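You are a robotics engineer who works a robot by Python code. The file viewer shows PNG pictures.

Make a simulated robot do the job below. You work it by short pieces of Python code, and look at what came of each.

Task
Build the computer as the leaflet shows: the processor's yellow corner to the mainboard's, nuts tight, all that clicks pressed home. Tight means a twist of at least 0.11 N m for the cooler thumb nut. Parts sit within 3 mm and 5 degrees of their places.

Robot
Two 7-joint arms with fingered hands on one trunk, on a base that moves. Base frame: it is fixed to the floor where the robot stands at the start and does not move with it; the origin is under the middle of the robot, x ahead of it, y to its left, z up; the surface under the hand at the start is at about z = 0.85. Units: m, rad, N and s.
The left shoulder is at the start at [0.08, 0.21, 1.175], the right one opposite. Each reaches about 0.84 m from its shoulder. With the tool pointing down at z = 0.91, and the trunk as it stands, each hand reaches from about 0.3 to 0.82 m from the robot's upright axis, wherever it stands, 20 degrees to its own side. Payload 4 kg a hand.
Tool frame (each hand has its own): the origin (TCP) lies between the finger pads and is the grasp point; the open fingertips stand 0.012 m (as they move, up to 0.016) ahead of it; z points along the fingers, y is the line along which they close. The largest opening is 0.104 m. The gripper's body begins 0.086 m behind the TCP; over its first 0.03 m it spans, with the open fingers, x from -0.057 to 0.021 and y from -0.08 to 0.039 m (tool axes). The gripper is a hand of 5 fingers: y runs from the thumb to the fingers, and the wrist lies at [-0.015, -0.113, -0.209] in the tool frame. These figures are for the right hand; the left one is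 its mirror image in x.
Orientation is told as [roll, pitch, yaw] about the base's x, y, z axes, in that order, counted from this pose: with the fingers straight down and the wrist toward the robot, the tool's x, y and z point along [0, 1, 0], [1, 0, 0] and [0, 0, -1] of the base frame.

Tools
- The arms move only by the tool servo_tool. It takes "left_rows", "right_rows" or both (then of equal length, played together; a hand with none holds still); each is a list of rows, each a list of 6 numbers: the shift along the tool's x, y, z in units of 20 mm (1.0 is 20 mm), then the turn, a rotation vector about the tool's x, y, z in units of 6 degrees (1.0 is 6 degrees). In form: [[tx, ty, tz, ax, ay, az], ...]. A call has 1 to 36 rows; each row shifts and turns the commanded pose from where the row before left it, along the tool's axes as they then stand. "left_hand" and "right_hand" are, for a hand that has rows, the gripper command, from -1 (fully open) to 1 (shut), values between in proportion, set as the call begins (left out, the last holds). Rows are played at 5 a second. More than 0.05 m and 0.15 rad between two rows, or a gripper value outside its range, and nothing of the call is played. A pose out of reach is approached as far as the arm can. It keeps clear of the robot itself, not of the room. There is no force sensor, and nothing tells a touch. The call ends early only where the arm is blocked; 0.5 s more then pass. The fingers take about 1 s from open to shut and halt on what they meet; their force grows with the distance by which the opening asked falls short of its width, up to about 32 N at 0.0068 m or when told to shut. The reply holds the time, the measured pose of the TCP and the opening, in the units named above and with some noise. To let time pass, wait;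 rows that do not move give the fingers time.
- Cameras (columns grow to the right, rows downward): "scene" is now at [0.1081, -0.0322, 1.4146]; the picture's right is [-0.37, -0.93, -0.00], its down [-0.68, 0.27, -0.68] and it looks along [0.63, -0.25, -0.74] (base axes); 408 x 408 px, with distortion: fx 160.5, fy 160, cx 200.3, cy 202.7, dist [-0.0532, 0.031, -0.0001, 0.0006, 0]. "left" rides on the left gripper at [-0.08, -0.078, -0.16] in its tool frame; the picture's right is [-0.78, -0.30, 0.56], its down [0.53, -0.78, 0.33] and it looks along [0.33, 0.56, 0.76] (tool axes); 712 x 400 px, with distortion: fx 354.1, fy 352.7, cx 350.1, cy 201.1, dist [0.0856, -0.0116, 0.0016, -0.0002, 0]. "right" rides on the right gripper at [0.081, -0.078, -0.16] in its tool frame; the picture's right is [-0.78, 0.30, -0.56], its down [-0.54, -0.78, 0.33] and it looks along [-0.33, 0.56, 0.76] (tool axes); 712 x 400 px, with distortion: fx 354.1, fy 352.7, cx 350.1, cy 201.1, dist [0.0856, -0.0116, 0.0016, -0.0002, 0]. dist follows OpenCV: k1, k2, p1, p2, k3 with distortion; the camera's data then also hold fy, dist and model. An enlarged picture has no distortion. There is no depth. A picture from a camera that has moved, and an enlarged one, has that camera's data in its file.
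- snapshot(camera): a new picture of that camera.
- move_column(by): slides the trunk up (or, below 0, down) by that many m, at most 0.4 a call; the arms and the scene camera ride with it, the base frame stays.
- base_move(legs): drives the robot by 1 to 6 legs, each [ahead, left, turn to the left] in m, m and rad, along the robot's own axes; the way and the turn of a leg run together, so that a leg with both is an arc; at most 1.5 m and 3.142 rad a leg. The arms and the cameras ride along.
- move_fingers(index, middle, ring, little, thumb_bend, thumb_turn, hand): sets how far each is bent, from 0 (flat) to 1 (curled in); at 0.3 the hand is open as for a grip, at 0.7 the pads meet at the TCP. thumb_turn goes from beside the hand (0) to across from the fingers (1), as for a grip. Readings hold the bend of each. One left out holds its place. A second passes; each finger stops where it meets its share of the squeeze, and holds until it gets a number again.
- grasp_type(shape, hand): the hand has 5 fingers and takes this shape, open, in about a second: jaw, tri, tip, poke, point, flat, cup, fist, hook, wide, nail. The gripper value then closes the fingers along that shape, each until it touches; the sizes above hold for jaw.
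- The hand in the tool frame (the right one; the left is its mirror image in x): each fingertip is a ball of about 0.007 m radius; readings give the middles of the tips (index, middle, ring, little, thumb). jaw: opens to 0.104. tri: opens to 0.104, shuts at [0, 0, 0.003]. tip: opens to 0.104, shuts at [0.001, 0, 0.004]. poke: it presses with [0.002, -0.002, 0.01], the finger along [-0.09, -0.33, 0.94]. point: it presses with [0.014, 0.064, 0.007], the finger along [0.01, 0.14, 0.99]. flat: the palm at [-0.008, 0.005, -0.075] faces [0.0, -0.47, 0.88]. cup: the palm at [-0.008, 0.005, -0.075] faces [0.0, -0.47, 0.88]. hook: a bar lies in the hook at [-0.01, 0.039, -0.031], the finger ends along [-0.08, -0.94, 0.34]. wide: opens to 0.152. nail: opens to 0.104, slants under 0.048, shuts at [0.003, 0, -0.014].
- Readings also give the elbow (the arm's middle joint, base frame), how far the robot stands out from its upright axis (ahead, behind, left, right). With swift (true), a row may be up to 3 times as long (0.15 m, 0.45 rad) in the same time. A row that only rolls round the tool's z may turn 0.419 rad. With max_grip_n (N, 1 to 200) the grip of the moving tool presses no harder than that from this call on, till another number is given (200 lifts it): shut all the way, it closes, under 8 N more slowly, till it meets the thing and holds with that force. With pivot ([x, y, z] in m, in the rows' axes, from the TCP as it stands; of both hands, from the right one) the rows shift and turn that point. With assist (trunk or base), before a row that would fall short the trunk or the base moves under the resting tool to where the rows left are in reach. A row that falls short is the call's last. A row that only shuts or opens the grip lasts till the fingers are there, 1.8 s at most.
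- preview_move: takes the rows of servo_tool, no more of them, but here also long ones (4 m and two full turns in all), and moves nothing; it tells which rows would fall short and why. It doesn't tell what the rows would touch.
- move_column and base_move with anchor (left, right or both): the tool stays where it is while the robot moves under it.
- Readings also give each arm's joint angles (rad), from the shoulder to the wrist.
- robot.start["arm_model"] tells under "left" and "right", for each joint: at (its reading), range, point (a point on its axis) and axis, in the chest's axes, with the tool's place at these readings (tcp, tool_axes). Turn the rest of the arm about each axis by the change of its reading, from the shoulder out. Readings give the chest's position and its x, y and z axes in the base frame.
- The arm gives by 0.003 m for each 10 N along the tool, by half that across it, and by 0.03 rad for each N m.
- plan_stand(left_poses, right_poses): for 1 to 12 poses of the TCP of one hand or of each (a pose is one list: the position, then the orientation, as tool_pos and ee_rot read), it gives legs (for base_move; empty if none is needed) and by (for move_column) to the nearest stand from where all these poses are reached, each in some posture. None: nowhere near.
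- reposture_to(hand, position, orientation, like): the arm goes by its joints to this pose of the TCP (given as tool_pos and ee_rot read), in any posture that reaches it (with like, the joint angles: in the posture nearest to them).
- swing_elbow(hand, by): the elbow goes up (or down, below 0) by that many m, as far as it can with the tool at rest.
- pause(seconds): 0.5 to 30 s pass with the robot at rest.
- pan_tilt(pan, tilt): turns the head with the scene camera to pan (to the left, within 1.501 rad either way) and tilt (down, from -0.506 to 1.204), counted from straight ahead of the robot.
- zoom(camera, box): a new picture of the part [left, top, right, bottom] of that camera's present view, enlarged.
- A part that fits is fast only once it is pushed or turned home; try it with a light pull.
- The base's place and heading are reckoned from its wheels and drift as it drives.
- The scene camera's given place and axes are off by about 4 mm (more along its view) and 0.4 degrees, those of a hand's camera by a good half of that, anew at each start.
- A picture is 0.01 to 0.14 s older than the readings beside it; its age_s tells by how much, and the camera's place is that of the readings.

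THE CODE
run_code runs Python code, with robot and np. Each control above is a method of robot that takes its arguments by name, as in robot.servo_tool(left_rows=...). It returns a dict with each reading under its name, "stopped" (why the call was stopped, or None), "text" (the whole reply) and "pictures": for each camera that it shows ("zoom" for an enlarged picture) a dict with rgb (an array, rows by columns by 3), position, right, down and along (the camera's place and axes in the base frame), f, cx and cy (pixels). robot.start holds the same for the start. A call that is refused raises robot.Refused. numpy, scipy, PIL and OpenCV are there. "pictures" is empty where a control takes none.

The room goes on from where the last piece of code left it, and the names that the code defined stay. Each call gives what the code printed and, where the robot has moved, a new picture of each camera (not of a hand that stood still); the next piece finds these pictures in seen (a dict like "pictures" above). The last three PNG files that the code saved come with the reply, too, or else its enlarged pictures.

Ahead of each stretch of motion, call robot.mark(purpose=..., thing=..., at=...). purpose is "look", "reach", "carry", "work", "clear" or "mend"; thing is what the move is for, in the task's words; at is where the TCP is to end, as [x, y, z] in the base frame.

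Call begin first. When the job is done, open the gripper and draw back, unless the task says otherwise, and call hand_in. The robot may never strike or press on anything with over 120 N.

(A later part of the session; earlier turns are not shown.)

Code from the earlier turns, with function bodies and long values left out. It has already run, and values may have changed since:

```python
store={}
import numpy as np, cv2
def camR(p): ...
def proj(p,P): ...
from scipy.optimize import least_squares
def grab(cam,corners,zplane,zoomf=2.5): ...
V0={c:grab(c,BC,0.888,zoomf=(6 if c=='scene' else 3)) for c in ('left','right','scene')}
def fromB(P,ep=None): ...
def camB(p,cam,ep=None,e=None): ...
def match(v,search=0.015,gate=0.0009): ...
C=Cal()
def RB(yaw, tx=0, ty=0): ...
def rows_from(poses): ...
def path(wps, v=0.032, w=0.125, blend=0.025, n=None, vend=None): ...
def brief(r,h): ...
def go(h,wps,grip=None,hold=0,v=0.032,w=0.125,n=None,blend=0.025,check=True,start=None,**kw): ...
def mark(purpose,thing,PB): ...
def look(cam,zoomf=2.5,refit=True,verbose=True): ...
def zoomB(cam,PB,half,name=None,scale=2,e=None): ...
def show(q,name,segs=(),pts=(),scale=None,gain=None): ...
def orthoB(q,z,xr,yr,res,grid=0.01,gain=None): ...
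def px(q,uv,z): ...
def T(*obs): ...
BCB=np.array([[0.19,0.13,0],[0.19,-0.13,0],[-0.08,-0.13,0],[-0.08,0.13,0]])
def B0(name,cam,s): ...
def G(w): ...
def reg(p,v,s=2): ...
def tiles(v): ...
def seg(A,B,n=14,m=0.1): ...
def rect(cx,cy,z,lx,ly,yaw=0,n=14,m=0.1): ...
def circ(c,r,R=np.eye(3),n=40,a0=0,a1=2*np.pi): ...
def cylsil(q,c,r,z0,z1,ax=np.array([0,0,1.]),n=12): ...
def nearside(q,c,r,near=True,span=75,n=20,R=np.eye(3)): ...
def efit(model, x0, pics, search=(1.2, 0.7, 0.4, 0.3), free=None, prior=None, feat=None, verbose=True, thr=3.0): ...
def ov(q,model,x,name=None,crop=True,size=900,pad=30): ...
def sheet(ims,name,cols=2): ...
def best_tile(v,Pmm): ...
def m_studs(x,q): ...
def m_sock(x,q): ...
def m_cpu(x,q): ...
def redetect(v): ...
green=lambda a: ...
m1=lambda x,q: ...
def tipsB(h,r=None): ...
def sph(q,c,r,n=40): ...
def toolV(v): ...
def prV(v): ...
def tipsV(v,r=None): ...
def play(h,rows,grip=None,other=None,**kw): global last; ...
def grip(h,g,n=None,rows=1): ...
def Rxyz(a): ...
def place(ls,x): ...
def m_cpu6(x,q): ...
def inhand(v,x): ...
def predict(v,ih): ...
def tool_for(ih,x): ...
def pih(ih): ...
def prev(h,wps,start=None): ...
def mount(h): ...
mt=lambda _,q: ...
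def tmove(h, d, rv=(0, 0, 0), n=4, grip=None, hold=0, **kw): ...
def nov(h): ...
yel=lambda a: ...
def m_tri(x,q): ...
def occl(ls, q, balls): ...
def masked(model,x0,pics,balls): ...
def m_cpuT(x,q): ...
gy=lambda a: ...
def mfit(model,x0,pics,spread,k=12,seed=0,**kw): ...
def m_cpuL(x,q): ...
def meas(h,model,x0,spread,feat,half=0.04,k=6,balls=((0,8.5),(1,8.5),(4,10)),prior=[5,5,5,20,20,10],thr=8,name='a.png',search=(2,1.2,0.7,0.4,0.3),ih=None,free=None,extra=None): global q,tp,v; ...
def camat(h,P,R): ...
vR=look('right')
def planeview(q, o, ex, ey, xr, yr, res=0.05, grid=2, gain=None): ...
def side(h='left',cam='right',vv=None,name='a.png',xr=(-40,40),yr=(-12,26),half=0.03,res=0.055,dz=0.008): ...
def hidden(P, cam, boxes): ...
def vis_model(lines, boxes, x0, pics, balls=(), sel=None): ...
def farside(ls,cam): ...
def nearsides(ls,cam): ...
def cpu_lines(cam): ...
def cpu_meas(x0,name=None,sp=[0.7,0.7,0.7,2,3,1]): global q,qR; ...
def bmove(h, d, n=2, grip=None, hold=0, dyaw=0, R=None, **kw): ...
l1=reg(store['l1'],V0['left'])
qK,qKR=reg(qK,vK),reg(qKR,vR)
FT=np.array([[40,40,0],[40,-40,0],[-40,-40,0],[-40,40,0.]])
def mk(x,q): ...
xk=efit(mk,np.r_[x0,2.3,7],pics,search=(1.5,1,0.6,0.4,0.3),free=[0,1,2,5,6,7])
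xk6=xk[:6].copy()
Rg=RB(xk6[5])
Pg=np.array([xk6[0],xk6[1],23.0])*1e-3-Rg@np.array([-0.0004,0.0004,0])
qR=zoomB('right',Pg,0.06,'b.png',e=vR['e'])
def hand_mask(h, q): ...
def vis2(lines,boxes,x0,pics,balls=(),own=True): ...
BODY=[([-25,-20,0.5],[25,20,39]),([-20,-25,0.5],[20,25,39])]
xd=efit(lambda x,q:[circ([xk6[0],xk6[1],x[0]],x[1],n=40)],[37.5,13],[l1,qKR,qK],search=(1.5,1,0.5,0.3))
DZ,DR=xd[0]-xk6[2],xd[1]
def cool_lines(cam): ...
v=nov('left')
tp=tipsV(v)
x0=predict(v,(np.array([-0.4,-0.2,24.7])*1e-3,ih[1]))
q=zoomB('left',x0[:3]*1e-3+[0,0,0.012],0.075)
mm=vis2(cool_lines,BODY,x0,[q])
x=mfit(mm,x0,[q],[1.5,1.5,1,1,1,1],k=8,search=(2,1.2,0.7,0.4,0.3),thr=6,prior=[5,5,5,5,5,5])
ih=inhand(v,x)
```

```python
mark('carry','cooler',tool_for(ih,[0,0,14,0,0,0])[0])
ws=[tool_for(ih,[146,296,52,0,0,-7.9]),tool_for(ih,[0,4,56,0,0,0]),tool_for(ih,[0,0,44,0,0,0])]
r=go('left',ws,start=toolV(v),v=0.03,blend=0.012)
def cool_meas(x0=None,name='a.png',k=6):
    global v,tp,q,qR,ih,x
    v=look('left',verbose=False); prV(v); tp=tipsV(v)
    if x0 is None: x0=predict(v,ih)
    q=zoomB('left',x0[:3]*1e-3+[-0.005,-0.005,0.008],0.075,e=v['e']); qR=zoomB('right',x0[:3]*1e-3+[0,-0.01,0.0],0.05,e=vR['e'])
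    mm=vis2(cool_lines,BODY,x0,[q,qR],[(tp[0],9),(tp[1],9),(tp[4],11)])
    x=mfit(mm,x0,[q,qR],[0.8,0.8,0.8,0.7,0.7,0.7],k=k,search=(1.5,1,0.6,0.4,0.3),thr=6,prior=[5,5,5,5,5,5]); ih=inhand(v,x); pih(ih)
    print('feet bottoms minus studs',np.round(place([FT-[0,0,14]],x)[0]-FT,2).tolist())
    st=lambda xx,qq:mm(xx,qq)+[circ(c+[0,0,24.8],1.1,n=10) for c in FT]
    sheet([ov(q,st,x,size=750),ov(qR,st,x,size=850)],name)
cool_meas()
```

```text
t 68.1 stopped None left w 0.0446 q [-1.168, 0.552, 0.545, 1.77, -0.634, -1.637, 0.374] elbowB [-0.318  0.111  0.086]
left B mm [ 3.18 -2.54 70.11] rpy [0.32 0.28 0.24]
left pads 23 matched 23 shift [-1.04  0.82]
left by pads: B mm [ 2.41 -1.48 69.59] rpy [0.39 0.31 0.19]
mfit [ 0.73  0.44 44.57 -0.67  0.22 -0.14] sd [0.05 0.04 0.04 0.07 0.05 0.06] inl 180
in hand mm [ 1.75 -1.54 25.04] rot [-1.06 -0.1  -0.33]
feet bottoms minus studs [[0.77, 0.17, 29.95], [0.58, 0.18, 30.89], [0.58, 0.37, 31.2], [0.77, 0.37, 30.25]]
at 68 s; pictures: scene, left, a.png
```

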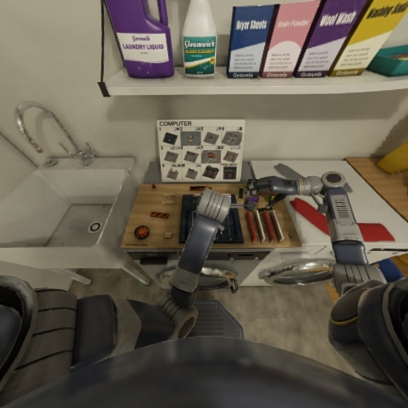

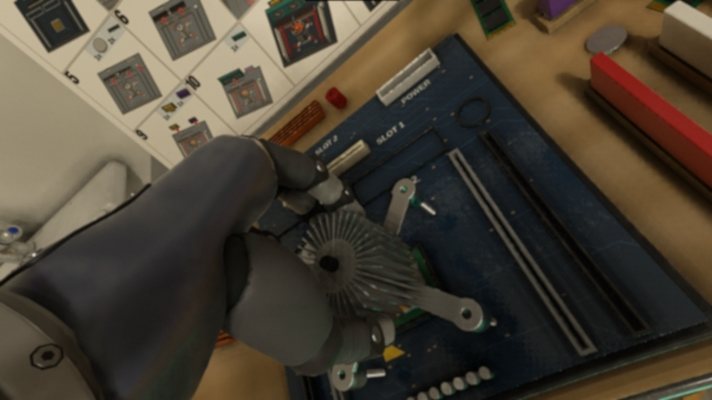

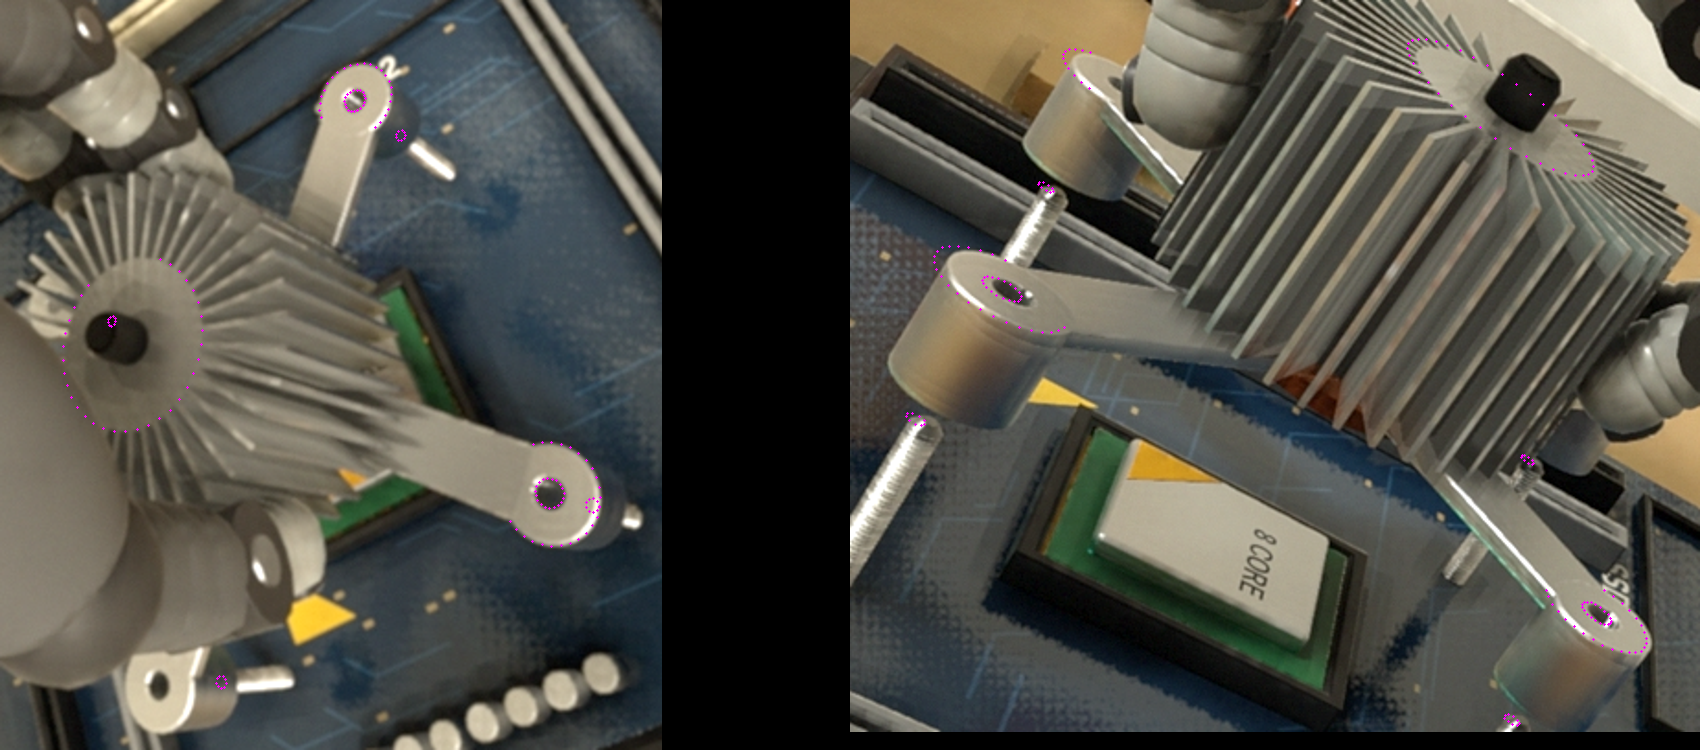

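```python
def loc(cam,zoomf=2.5,keep=True,sig=(0.002,0.001)):
    v=grab(cam,fromB(BCB),C.z,6 if cam=='scene' else zoomf); v['ep']=C.ep; v['e']=np.zeros(6)
    n=match(v,0.012)
    if n>=4:
        ok=v['ids']>=0; P=np.c_[C.L[v['ids'][ok]],np.zeros(n)]; xy=v['xy'][ok]; sg=0.0003 if cam=='scene' else 0.00012
        def res(e):
            q=camB(v['full'],cam,v['ep'],e*1e-3); w=(P-q['position'])@camR(q)
            return np.r_[((w[:,:2]/w[:,2:]-xy)/sg).ravel(),e*1e-3/np.repeat(sig,3)]
        s=least_squares(res,np.zeros(6)); s=least_squares(res,s.x,loss='soft_l1',f_scale=1.0); v['e']=s.x*1e-3
        print(cam,'pads',n,'rms %.2f'%np.sqrt((s.fun[:-6]**2).mean()),'e',np.round(s.x,2))
        if keep and n>=10: C.views.append(v)
    else: print(cam,'pads',n,'(pose from readings)')
    v['n']=n
    return v
def cool_meas(x0=None,name='a.png',k=6):
    global v,tp,q,qR,ih,x,vR
    v=loc('left'); vR=loc('right',keep=False); prV(v); tp=tipsV(v)
    if x0 is None: x0=predict(v,ih)
    q=zoomB('left',x0[:3]*1e-3+[-0.005,-0.005,0.008],0.08,e=v['e']); qR=zoomB('right',x0[:3]*1e-3+[0,-0.01,0.0],0.05,e=vR['e'])
    mm=vis2(cool_lines,BODY,x0,[q,qR],[(tp[0],9),(tp[1],9),(tp[4],11)])
    x=mfit(mm,x0,[q,qR],[0.8,0.8,0.8,0.7,0.7,0.7],k=k,search=(1.5,1,0.6,0.4,0.3),thr=6,prior=[5,5,5,5,5,5]); ih=inhand(v,x); pih(ih)
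    print('feet bottoms minus studs',np.round(place([FT-[0,0,14]],x)[0]-FT,2).tolist())
    st=lambda xx,qq:mm(xx,qq)+[circ(c+[0,0,24.8],1.1,n=10) for c in FT]
    sheet([ov(q,st,x,size=750),ov(qR,st,x,size=850)],name)
cool_meas()
```

```text
left pads 23 rms 0.61 e [-0.41 -0.32  1.18 -0.    1.33  0.36]
right pads 16 rms 1.69 e [ 1.87  0.1   1.02 -0.98 -0.12 -1.14]
left by pads: B mm [ 2.41 -1.47 69.58] rpy [0.38 0.31 0.19]
mfit [ 0.39  0.32 45.07 -0.8   0.45 -0.06] sd [0.04 0.05 0.04 0.06 0.04 0.06] inl 217
in hand mm [ 1.63 -1.88 24.53] rot [-1.18  0.14 -0.25]
feet bottoms minus studs [[0.31, 0.08, 30.19], [0.24, 0.09, 31.31], [0.24, 0.17, 31.95], [0.31, 0.16, 30.83]]
at 68 s; pictures: a.png
```

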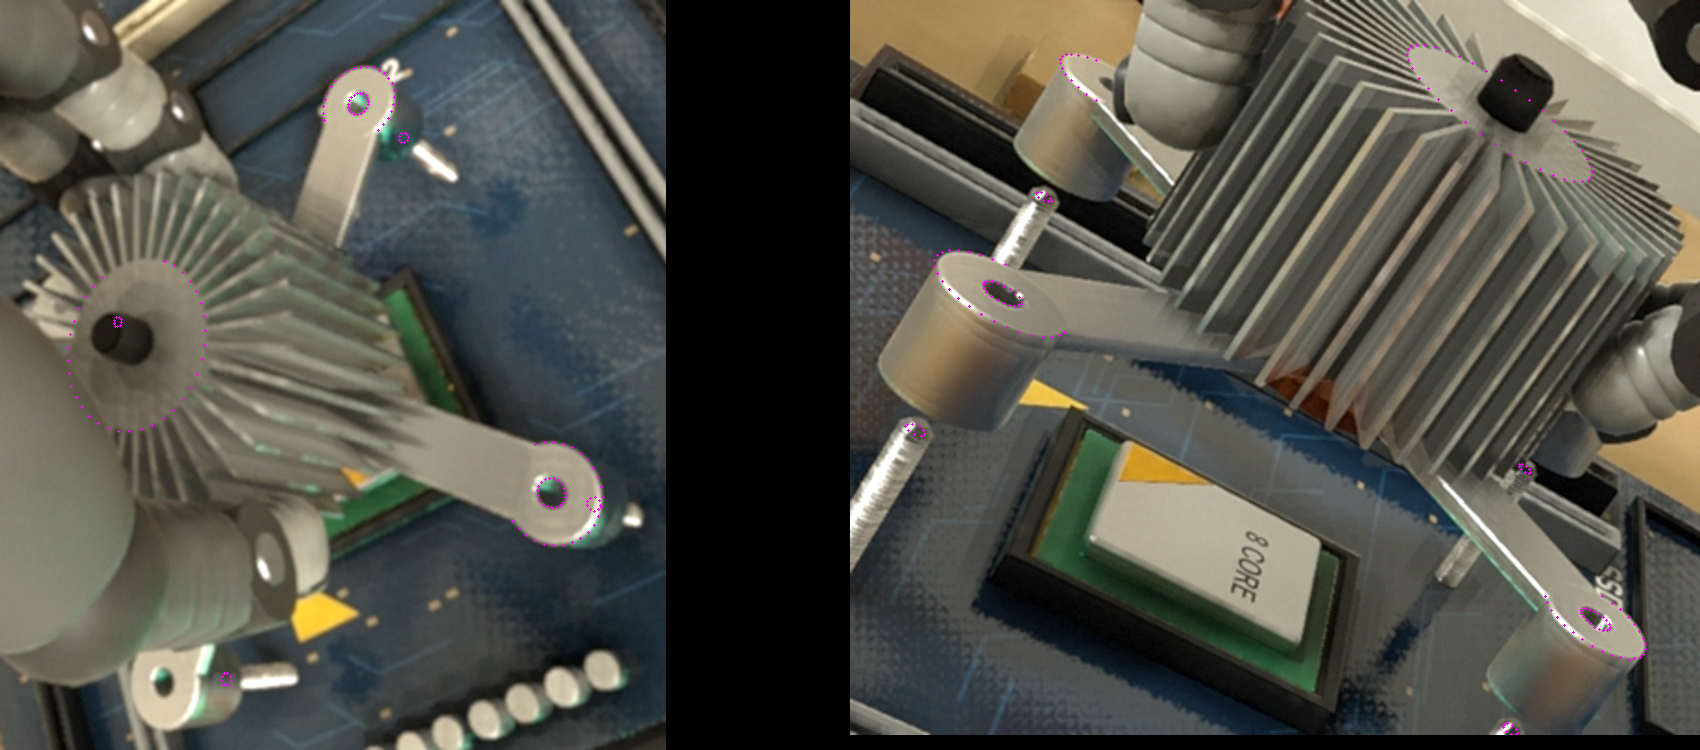

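```python
mark('work','cooler',tool_for(ih,[0,0,14,0,0,0])[0])
r=go('left',[tool_for(ih,[0,0,39.7,0,0,0])],start=toolV(v),n=3,check=False)
cool_meas()
```

```text
t 68.9 stopped None left w 0.0446 q [-1.178, 0.534, 0.538, 1.761, -0.651, -1.618, 0.4] elbowB [-0.322  0.116  0.082]
left B mm [ 2.02 -2.34 63.71] rpy [ 1.31 -0.55  0.56]
left pads 24 rms 1.22 e [-0.95  0.61 -1.63 -0.95 -0.63 -0.2 ]
right pads 15 rms 2.05 e [ 1.29 -0.24  1.11 -0.88 -0.09 -1.32]
left by pads: B mm [ 2.46 -2.07 64.47] rpy [ 1.25 -0.53  0.65]
mfit [ 0.72 -0.08 40.14 -0.43 -0.26  0.21] sd [0.04 0.04 0.04 0.05 0.05 0.05] inl 218
in hand mm [ 1.48 -1.94 24.36] rot [-1.68  0.26 -0.45]
feet bottoms minus studs [[0.64, -0.04, 26.02], [0.93, -0.04, 26.61], [0.93, -0.33, 26.26], [0.64, -0.33, 25.66]]
at 69 s; pictures: scene, left, a.png
```

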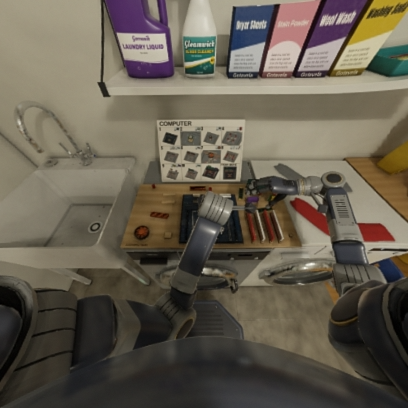

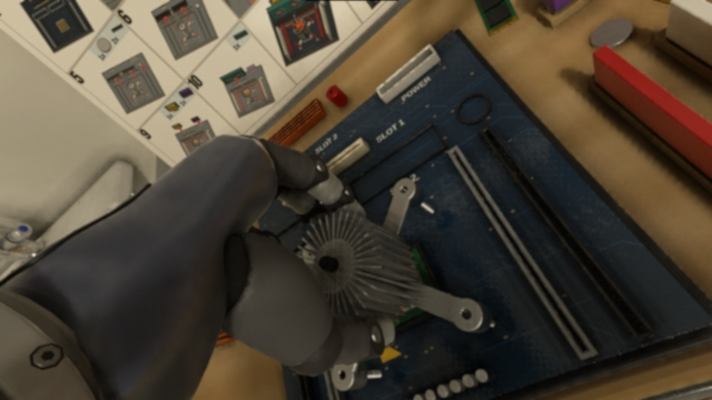

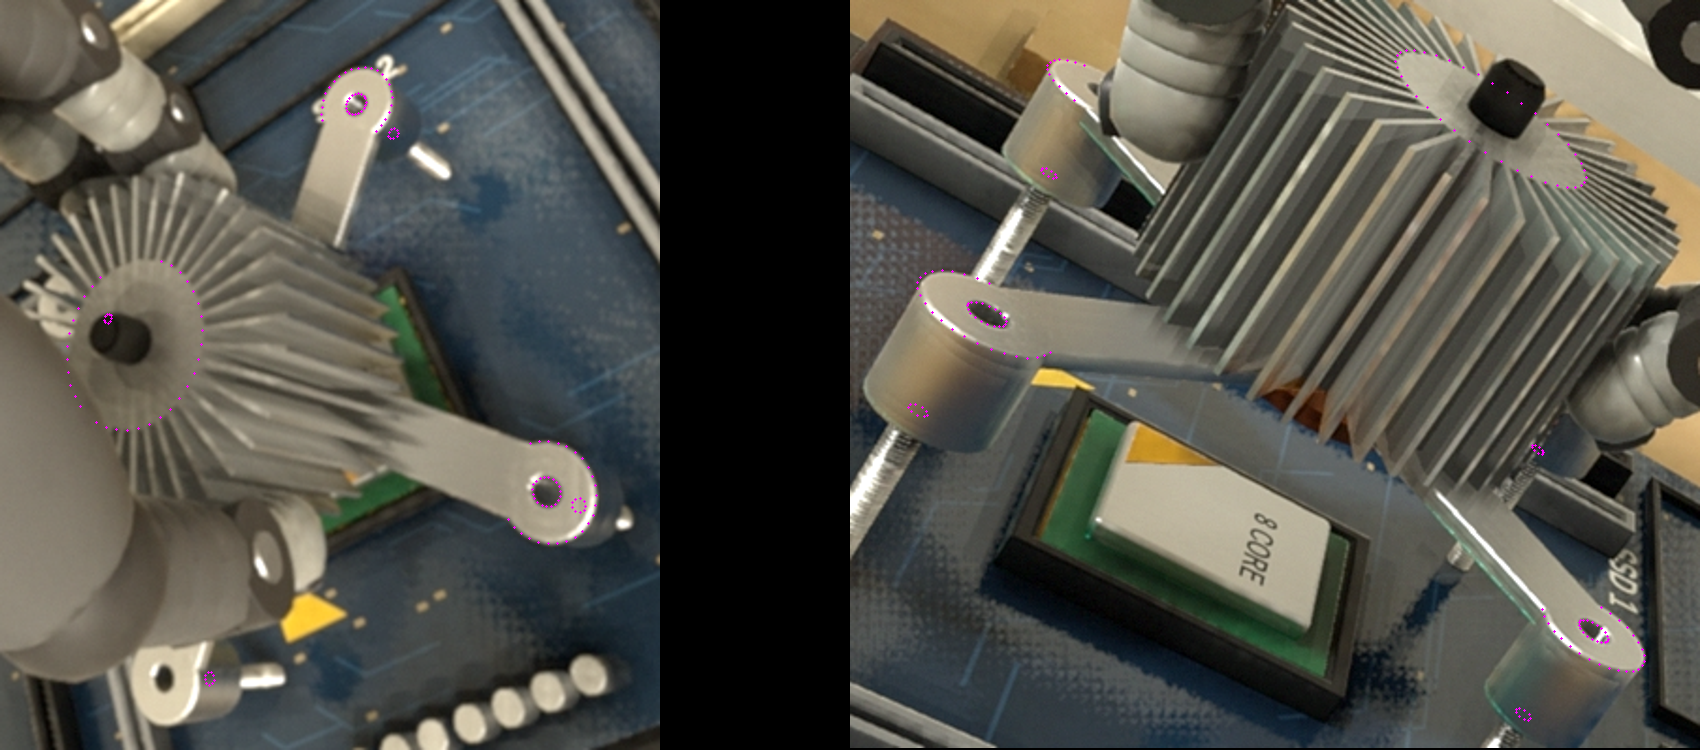

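```python
R=toolV(v)[1]
rows=[list(np.r_[np.array(d)@R/20,0,0,0]) for d in ([-0.6,0.1,-0.3],[0,0,-1.5],[0,0,-2.5],[0,0,-3.5])]
r=play('left',rows)
cool_meas()
```

```text
t 70.0 stopped None left w 0.0446 q [-1.182, 0.515, 0.539, 1.756, -0.642, -1.602, 0.417] elbowB [-0.322  0.121  0.078]
left B mm [ 1.72 -2.68 55.97] rpy [ 1.15 -0.41  0.66]
left pads 20 rms 1.70 e [ 0.06 -1.47  0.43 -0.66  0.1  -0.81]
right pads 13 rms 1.67 e [ 1.04 -0.35  0.62 -0.94 -0.28 -1.16]
left by pads: B mm [ 1.47 -2.19 57.1 ] rpy [ 1.23 -0.45  0.66]
mfit [-0.22 -0.   32.66 -0.06 -0.26  0.19] sd [0.04 0.05 0.04 0.06 0.05 0.05] inl 217
in hand mm [ 1.69 -1.87 24.47] rot [-1.29  0.18 -0.48]
feet bottoms minus studs [[-0.29, 0.11, 18.8], [-0.03, 0.11, 18.88], [-0.03, -0.15, 18.52], [-0.29, -0.15, 18.43]]
at 70 s; pictures: scene, left, a.png
```

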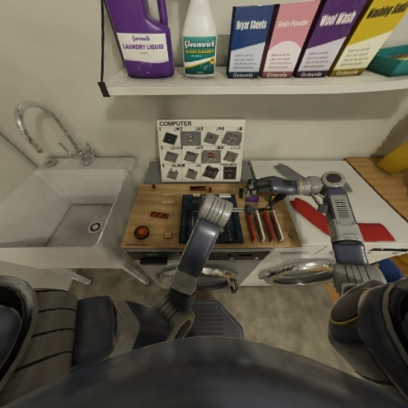

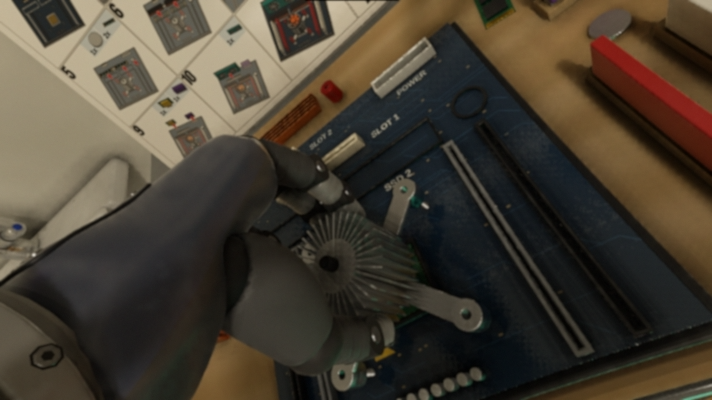

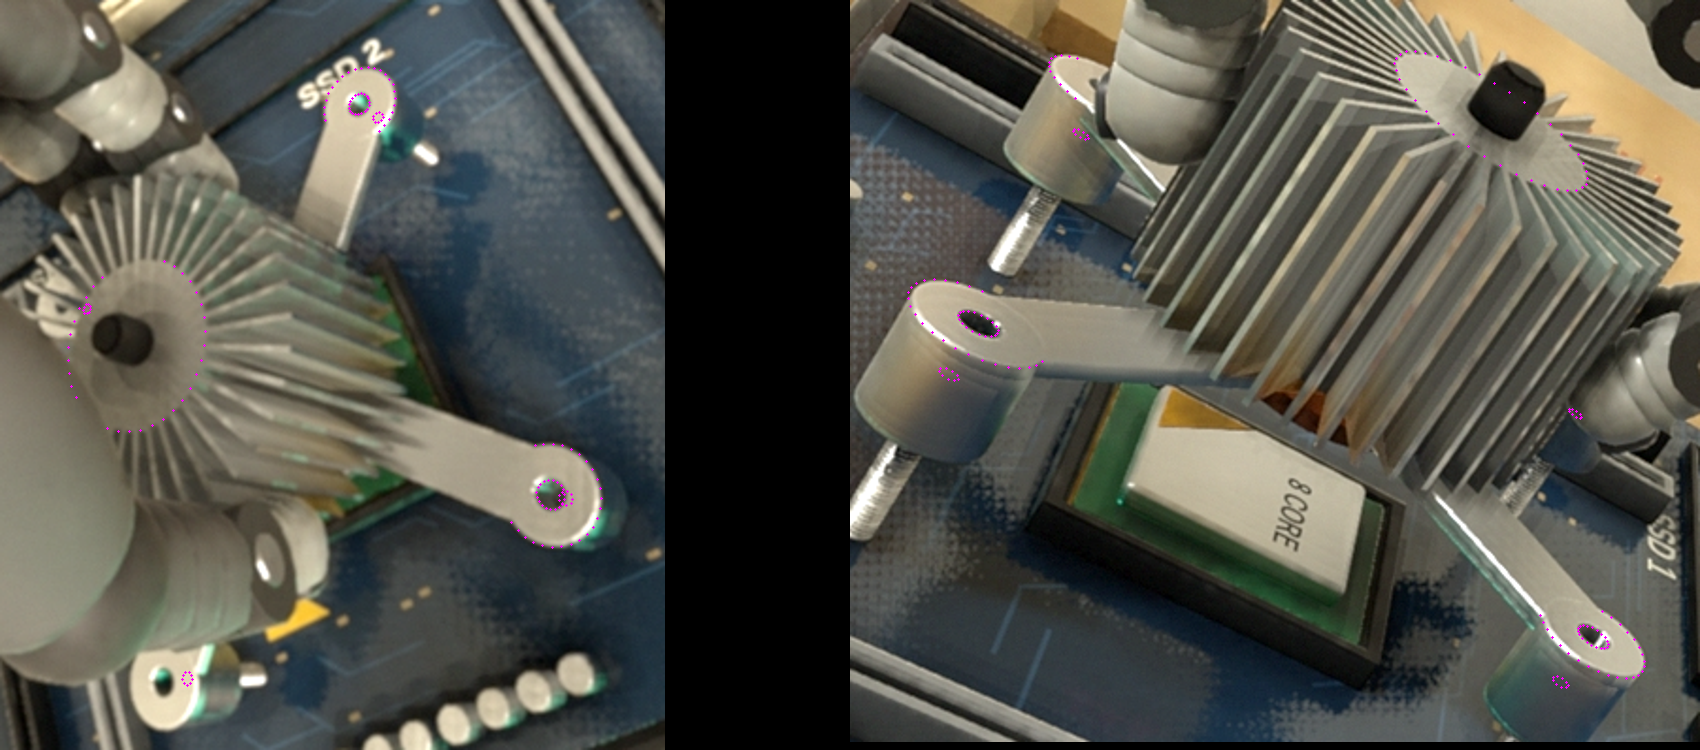

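```python
r=bmove('left',[0.1,0,-22],n=6,R=toolV(v)[1])
x0=np.array([0,0,14.2,0,0,0.])
cool_meas(x0)
```

```text
t 71.4 stopped None left w 0.0445 q [-1.189, 0.471, 0.545, 1.733, -0.621, -1.553, 0.456] elbowB [-0.328  0.132  0.073]
left B mm [ 2.19 -3.47 38.04] rpy [ 1.13 -0.69  0.58]
left pads 18 rms 0.80 e [-0.93  0.53 -0.45 -0.65  0.59 -0.67]
right pads 15 rms 1.74 e [ 1.29 -0.57  0.41 -0.76 -0.53 -1.22]
left by pads: B mm [ 1.34 -2.9  38.62] rpy [ 1.11 -0.64  0.62]
mfit [-0.23 -0.49 14.39 -0.17  0.   -0.02] sd [0.05 0.05 0.05 0.07 0.05 0.06] inl 189
in hand mm [ 1.95 -1.82 24.25] rot [-1.28  0.63 -0.65]
feet bottoms minus studs [[-0.22, -0.55, 0.27], [-0.25, -0.55, 0.51], [-0.25, -0.52, 0.51], [-0.22, -0.52, 0.28]]
at 71 s; pictures: scene, left, a.png
```

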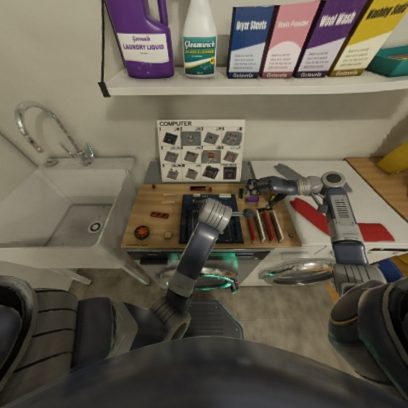

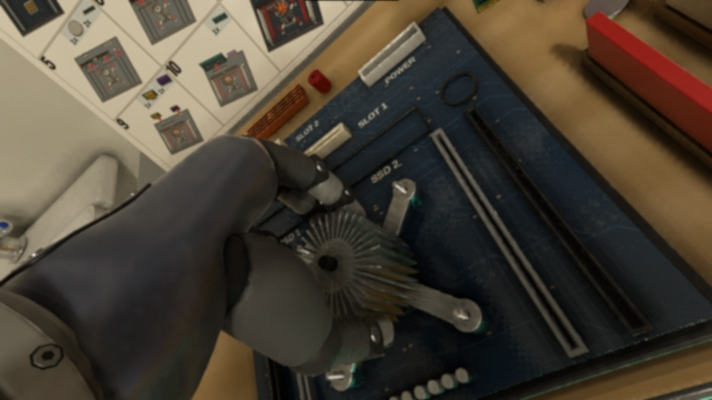

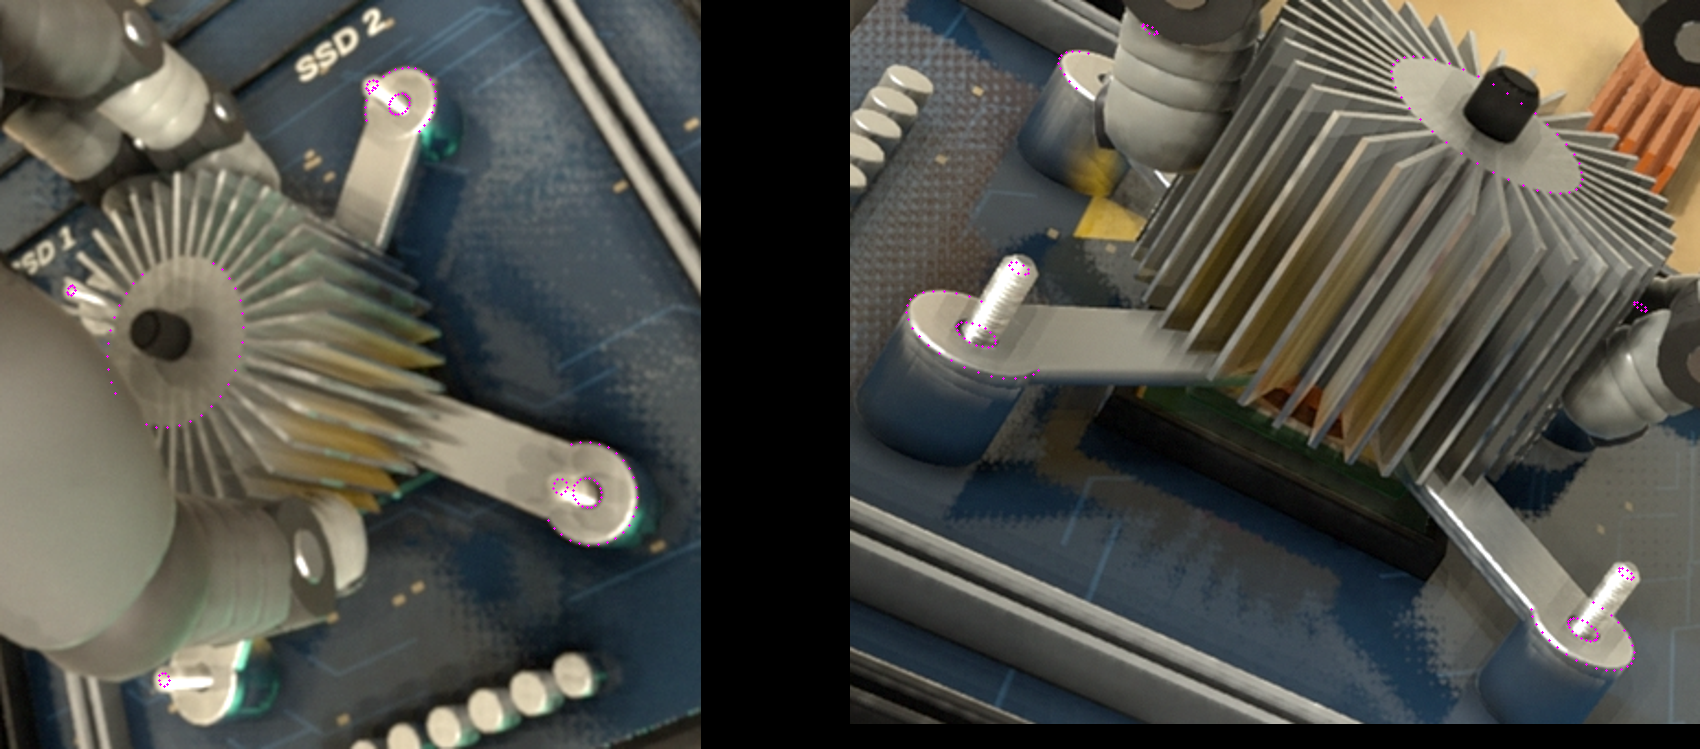

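```python
mark('clear','cooler',[0.0,0.0,0.095])
r=bmove('left',[0,0,4],n=2,grip=G(0.078),hold=1,R=toolV(v)[1])
mark('reach','cooler thumb nut',[0.215,0.285,0.0])
r=go('left',[([0.002,0.0,0.092],0),([0.14,0.18,0.085],0),([0.205,0.275,0.045],0)],grip=G(0.078),blend=0.02)
v=loc('left'); prV(v); vR=loc('right')
q=zoomB('left',[0.215,0.285,-0.005],0.02,'a.png',e=v['e'])
qR=zoomB('right',[0.215,0.285,0.005],0.045,'b.png',e=vR['e'])
```

```text
t 72.5 stopped None left w 0.079 q [-1.187, 0.471, 0.545, 1.731, -0.621, -1.555, 0.454] elbowB [-0.327  0.13   0.077]
left B mm [ 1.85 -3.53 37.44] rpy [ 1.17 -0.52  0.59]
t 76.0 stopped None left w 0.0792 q [-0.304, 0.862, 0.73, 1.248, -0.309, -1.314, -0.414] elbowB [-0.159  0.167  0.14 ]
left B mm [205.13 277.61  44.74] rpy [0.31 0.15 0.11]
left pads 0 (pose from readings)
left by pads: B mm [205.13 277.61  44.74] rpy [0.31 0.15 0.11]
right pads 17 rms 1.75 e [ 1.83  0.26  0.93 -1.01 -0.04 -1.18]
at 76 s; pictures: scene, left, a.png, b.png
```

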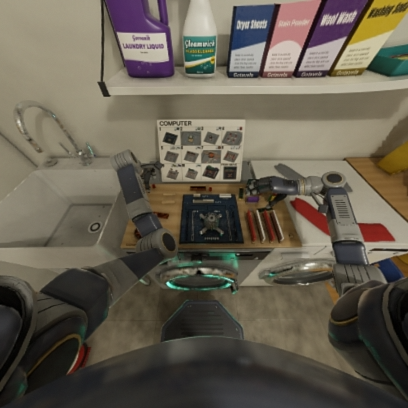

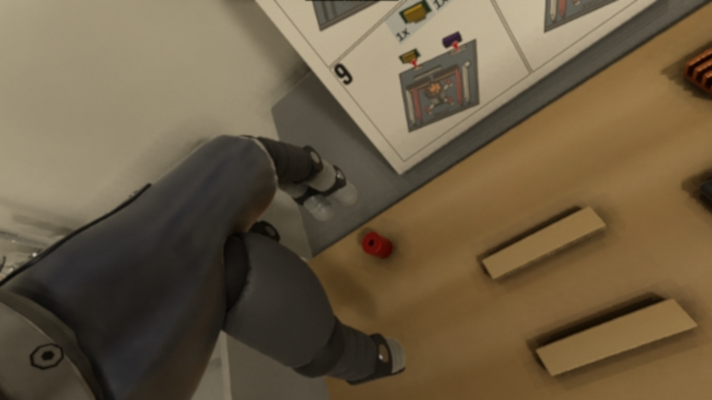

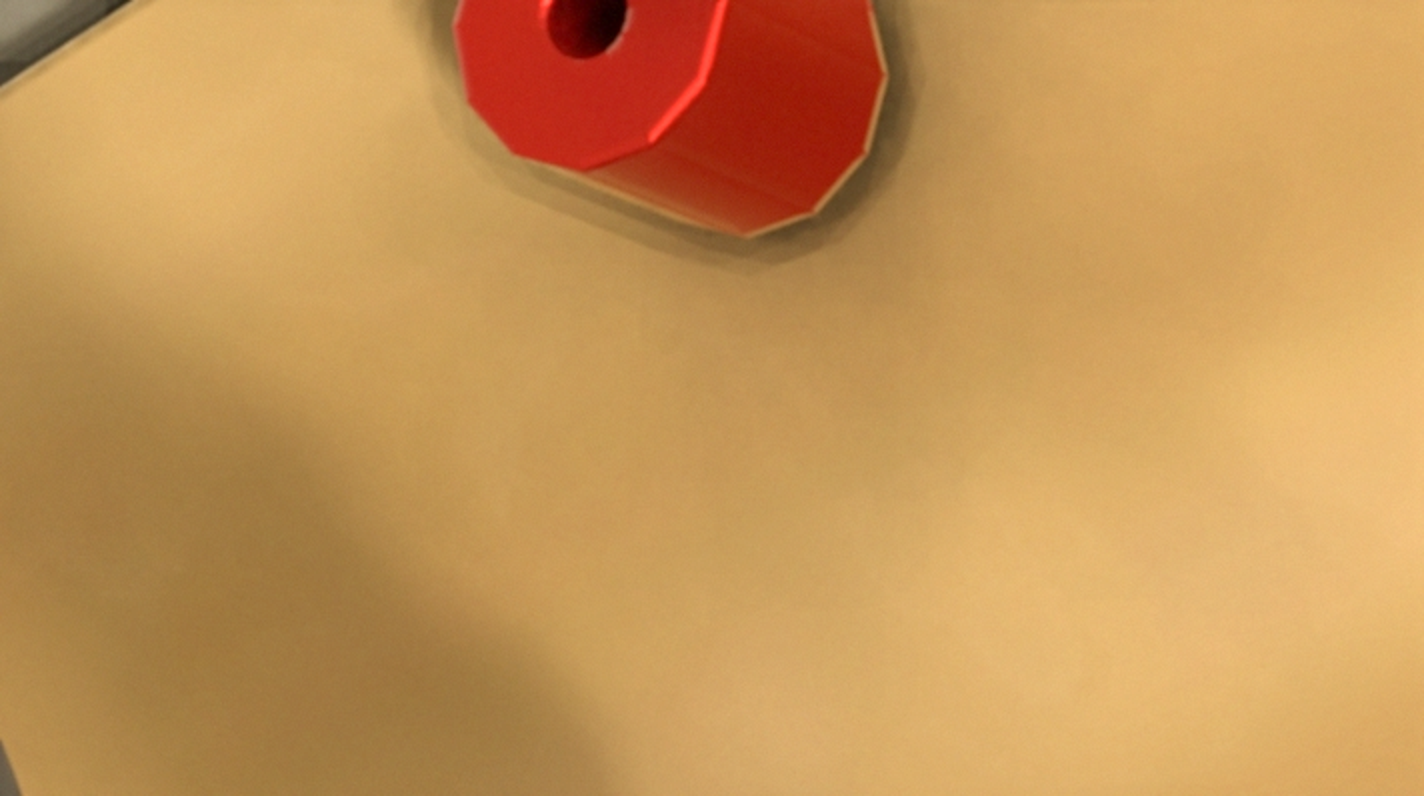

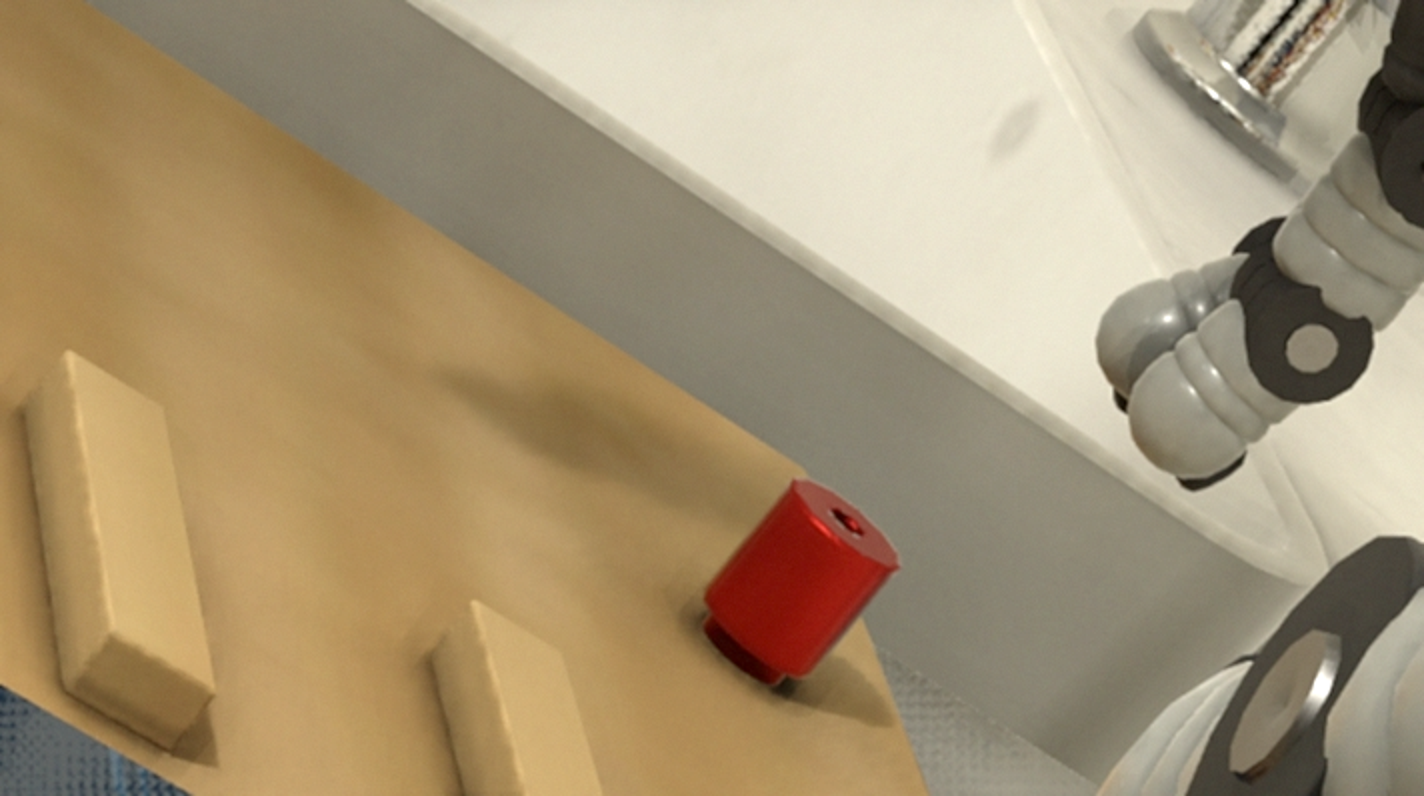

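```python
l1=reg(store['l1'],V0['left']); qR=reg(qR,vR)
print(T((qR,(848,521)),(l1,(339,150))),T((qR,(848,521)),(q,(586,10))))
X=T((qR,(848,521)),(l1,(339,150)))[0]
red=lambda a:(a[...,0]-a[...,1]*1.3)
def m_nut0(x,q):
    c=np.array(x[:3]); return [circ(c,x[3],n=36),circ(c,x[4],n=16)]+cylsil(q,c,x[3],-14,-2)
xn=efit(m_nut0,[*X,7.7,2.1],[l1,qR],search=(1.5,1,0.5,0.3))
q=zoomB('left',xn[:3]*1e-3-[0,0,0.006],0.016,e=v['e'])
xq=efit(m_nut0,xn,[q],search=(2.5,1.5,1,0.5,0.3),free=[0,1,3,4])
d=qR['position']*1e3-xn[:3]; d[2]=0; d/=np.linalg.norm(d); ex=np.cross([0,0,1],d)
sheet([planeview(qR,[xn[0],xn[1],0],ex,[0,0,1],(-14,14),(-22,10),0.04),ov(q,m_nut0,xq,size=800)],'a.png')
```

```text
(array([232.28, 280.33,   4.34]), array([0.13, 0.13])) (array([232.25, 279.68,   4.64]), array([0.15, 0.15]))
fit [232.27 280.25   4.01   7.65   1.75] sd [0.05 0.08 0.04 0.03 0.07] n 147 inl 123
fit [232.6  279.89   4.01   7.96   2.35] sd [0.02 0.02 0.01 0.02] n 76 inl 53
at 76 s; pictures: a.png
```

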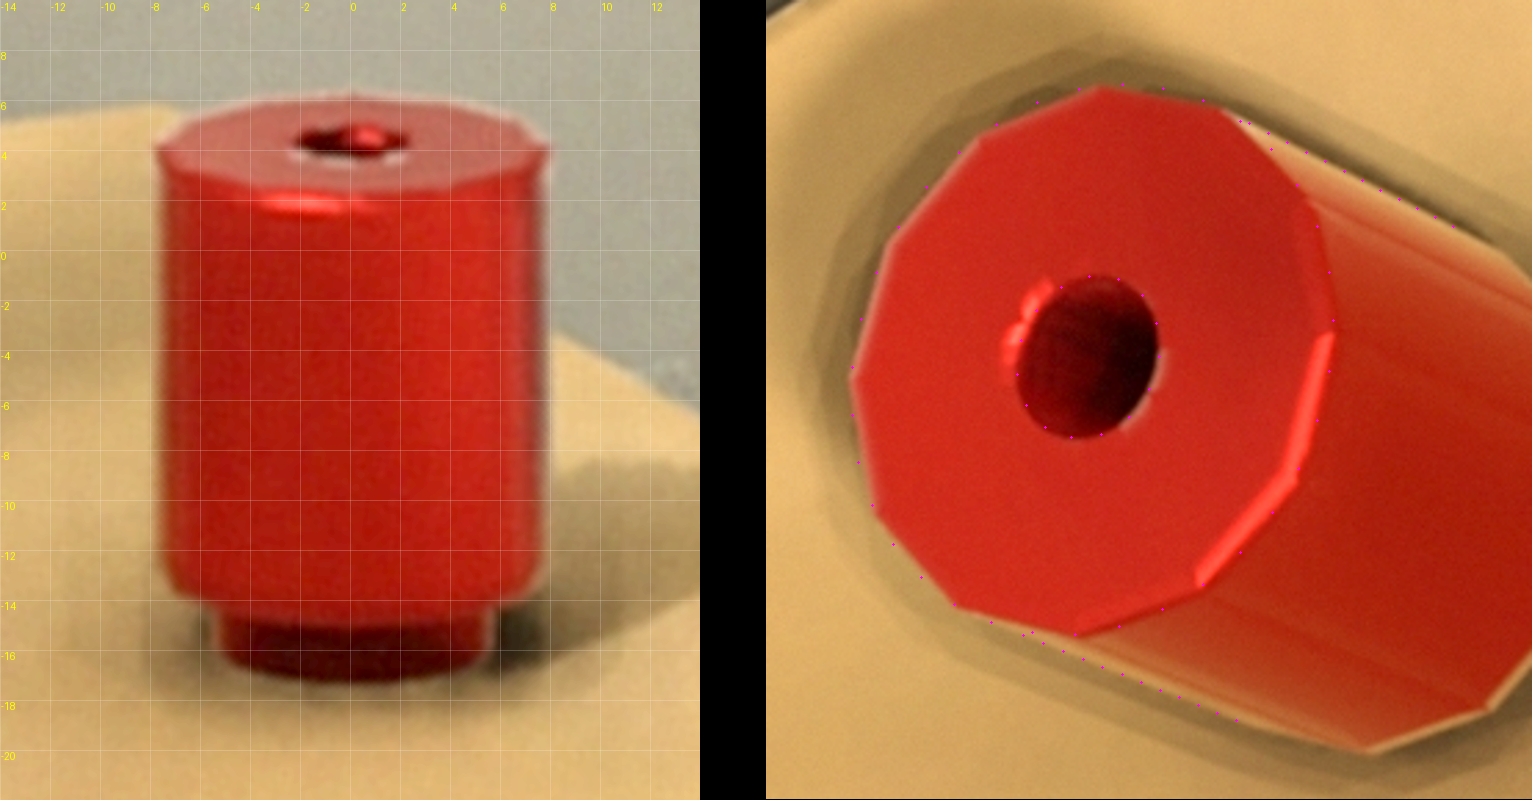

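```python
def poly12(z,n=5):
    a=np.radians(np.arange(13)*30); P=np.c_[8*np.cos(a),8*np.sin(a),np.full(13,z)]
    return [seg(P[i],P[i+1],n,0.2) for i in range(12)]
def nut_lines(cam):
    qq={'position':cam}
    return poly12(0)+[circ([0,0,0],2.35,n=18)]+cylsil(qq,[0,0,0],7.85,-15,-2,n=12)+[nearside(qq,[0,0,-16.8],7.8,span=70,n=14)]
def nut_fit(x0,pics,balls,spread=[1,1,1,0,0,0],free=[0,1,2,5],k=3,name='a.png',prior=[5,5,5,5,5,60],boxes=[]):
    best=None
    for a in (0,10,20):
        xx=np.array(x0,float); xx[5]+=a; mm=vis2(nut_lines,boxes,xx,pics,balls)
        rng=np.random.default_rng(a)
        for i in range(k):
            xi=xx+rng.normal(size=6)*spread*(i>0)
            xf=efit(mm,xi,pics,search=(1.5,0.9,0.5,0.3,0.2),thr=5,free=free,prior=prior,verbose=False)
            if best is None or efit.inl>best[0]: best=(efit.inl,xf,efit.sd,mm)
    print('nut',np.round(best[1],2),'sd',np.round(best[2],2),'inl',best[0])
    if name: sheet([ov(p,best[3],best[1],size=650,pad=70) for p in pics],name)
    return best[1]
xn1=nut_fit([232.5,280,4.1,0,0,0],[q],[],free=[0,1,5])
NUT_IH=np.array([-0.0004,0.0010,-0.0020])  # nut's top in the tool frame
Rg=RB(0); Pg=xn1[:3]*1e-3-Rg@NUT_IH; print(Pg)
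r=go('left',[(Pg+[0,0,0.022],Rg),(Pg,Rg)],start=toolV(v),grip=G(0.034),blend=0.01,n=6)
v=nov('left'); tp=tipsV(v); q=zoomB('left',xn1[:3]*1e-3-[0,0,0.006],0.025)
x=nut_fit(xn1,[q],[(tp[0],8),(tp[1],8),(tp[4],10)]); ih=inhand(v,x); pih(ih)
```

```text
nut [232.31 279.68   4.58   0.     0.     5.8 ] sd [0.01 0.01 0.67] inl 81
[0.2313 0.2801 0.0026]
t 77.6 stopped None left w 0.0325 q [-0.248, 0.871, 0.724, 1.054, -0.286, -1.148, -0.412] elbowB [-0.153  0.182  0.143]
left B mm [232.48 278.43   3.  ] rpy [-0.18 -0.25 -0.31]
nut [233.55 280.34   3.78   0.     0.     5.08] sd [0.12 0.13 0.25 1.12] inl 97
in hand mm [ 1.91  1.06 -0.79] rot [0.2  0.23 5.39]
at 78 s; pictures: scene, left, a.png
```

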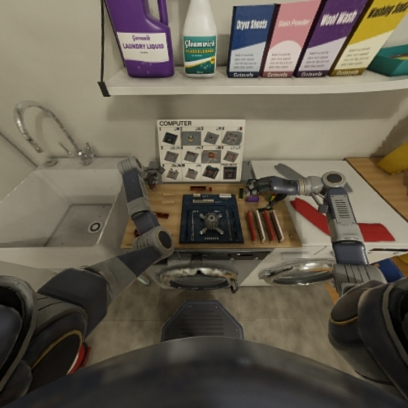

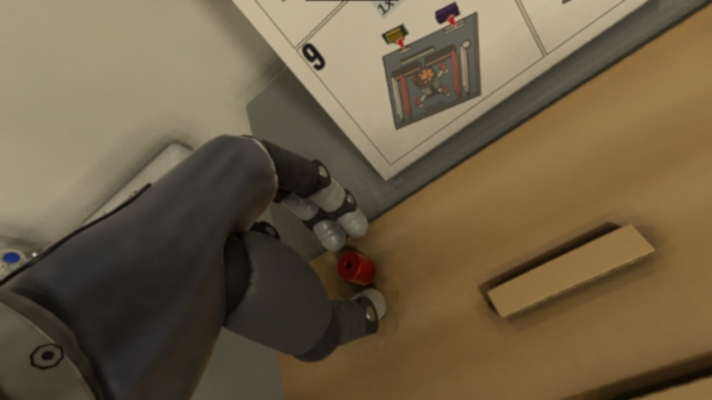

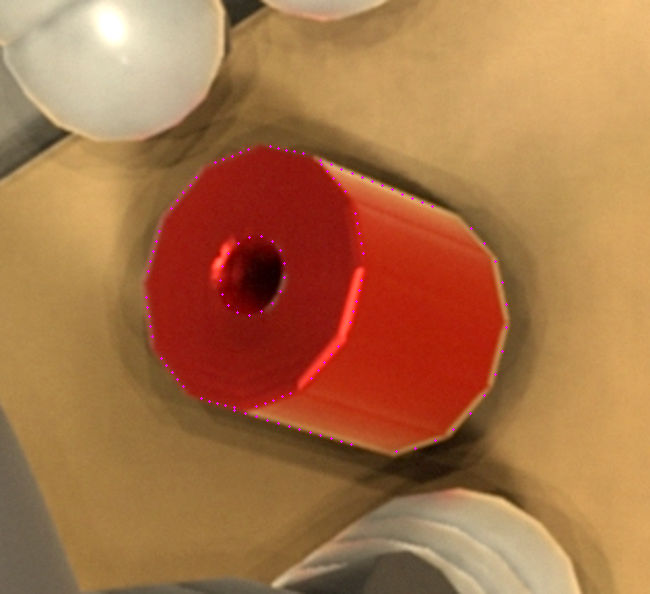

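```python
r=tmove('left',[1.6,0,1.2],n=2,grip=G(0.024))
r=grip('left',1.0,6)
v=nov('left'); tp=tipsV(v); q=zoomB('left',xn1[:3]*1e-3-[0,0,0.006],0.025)
x=nut_fit(predict(v,(NUT_IH,ih[1])),[q],[(tp[0],8),(tp[1],8),(tp[4],10)],spread=[1,1,1,2,2,0],free=[0,1,2,3,4,5],k=5); ih=inhand(v,x); pih(ih)
vR=loc('right',keep=False); qR=side(name='b.png',xr=(-70,70),yr=(-25,80),half=0.075,res=0.11,dz=0.025)
```

```text
t 78.7 stopped None left w 0.0238 q [-0.244, 0.871, 0.724, 1.051, -0.284, -1.145, -0.415] elbowB [-0.153  0.182  0.143]
left B mm [231.53 277.62   1.94] rpy [-0.2  -0.23 -0.44]
t 79.8 stopped None left w 0.0075 q [-0.244, 0.871, 0.724, 1.051, -0.284, -1.145, -0.415] elbowB [-0.153  0.182  0.143]
left B mm [231.55 277.62   2.14] rpy [-0.21 -0.24 -0.43]
   tips [-0.009, 0.0089, 0.0038] [0.009, 0.0118, 0.0028] [0.0, -0.0138, 0.0025]
nut [231.76 278.09   4.09  -0.88  -0.99  34.14] sd [0.26 0.3  0.59 0.33 0.34 1.28] inl 38
in hand mm [ 0.46  0.22 -1.94] rot [-0.57 -0.91 34.57]
right pads 19 rms 1.96 e [ 1.57  0.16  0.67 -1.04 -0.24 -1.26]
at 80 s; pictures: scene, left, a.png, b.png
```

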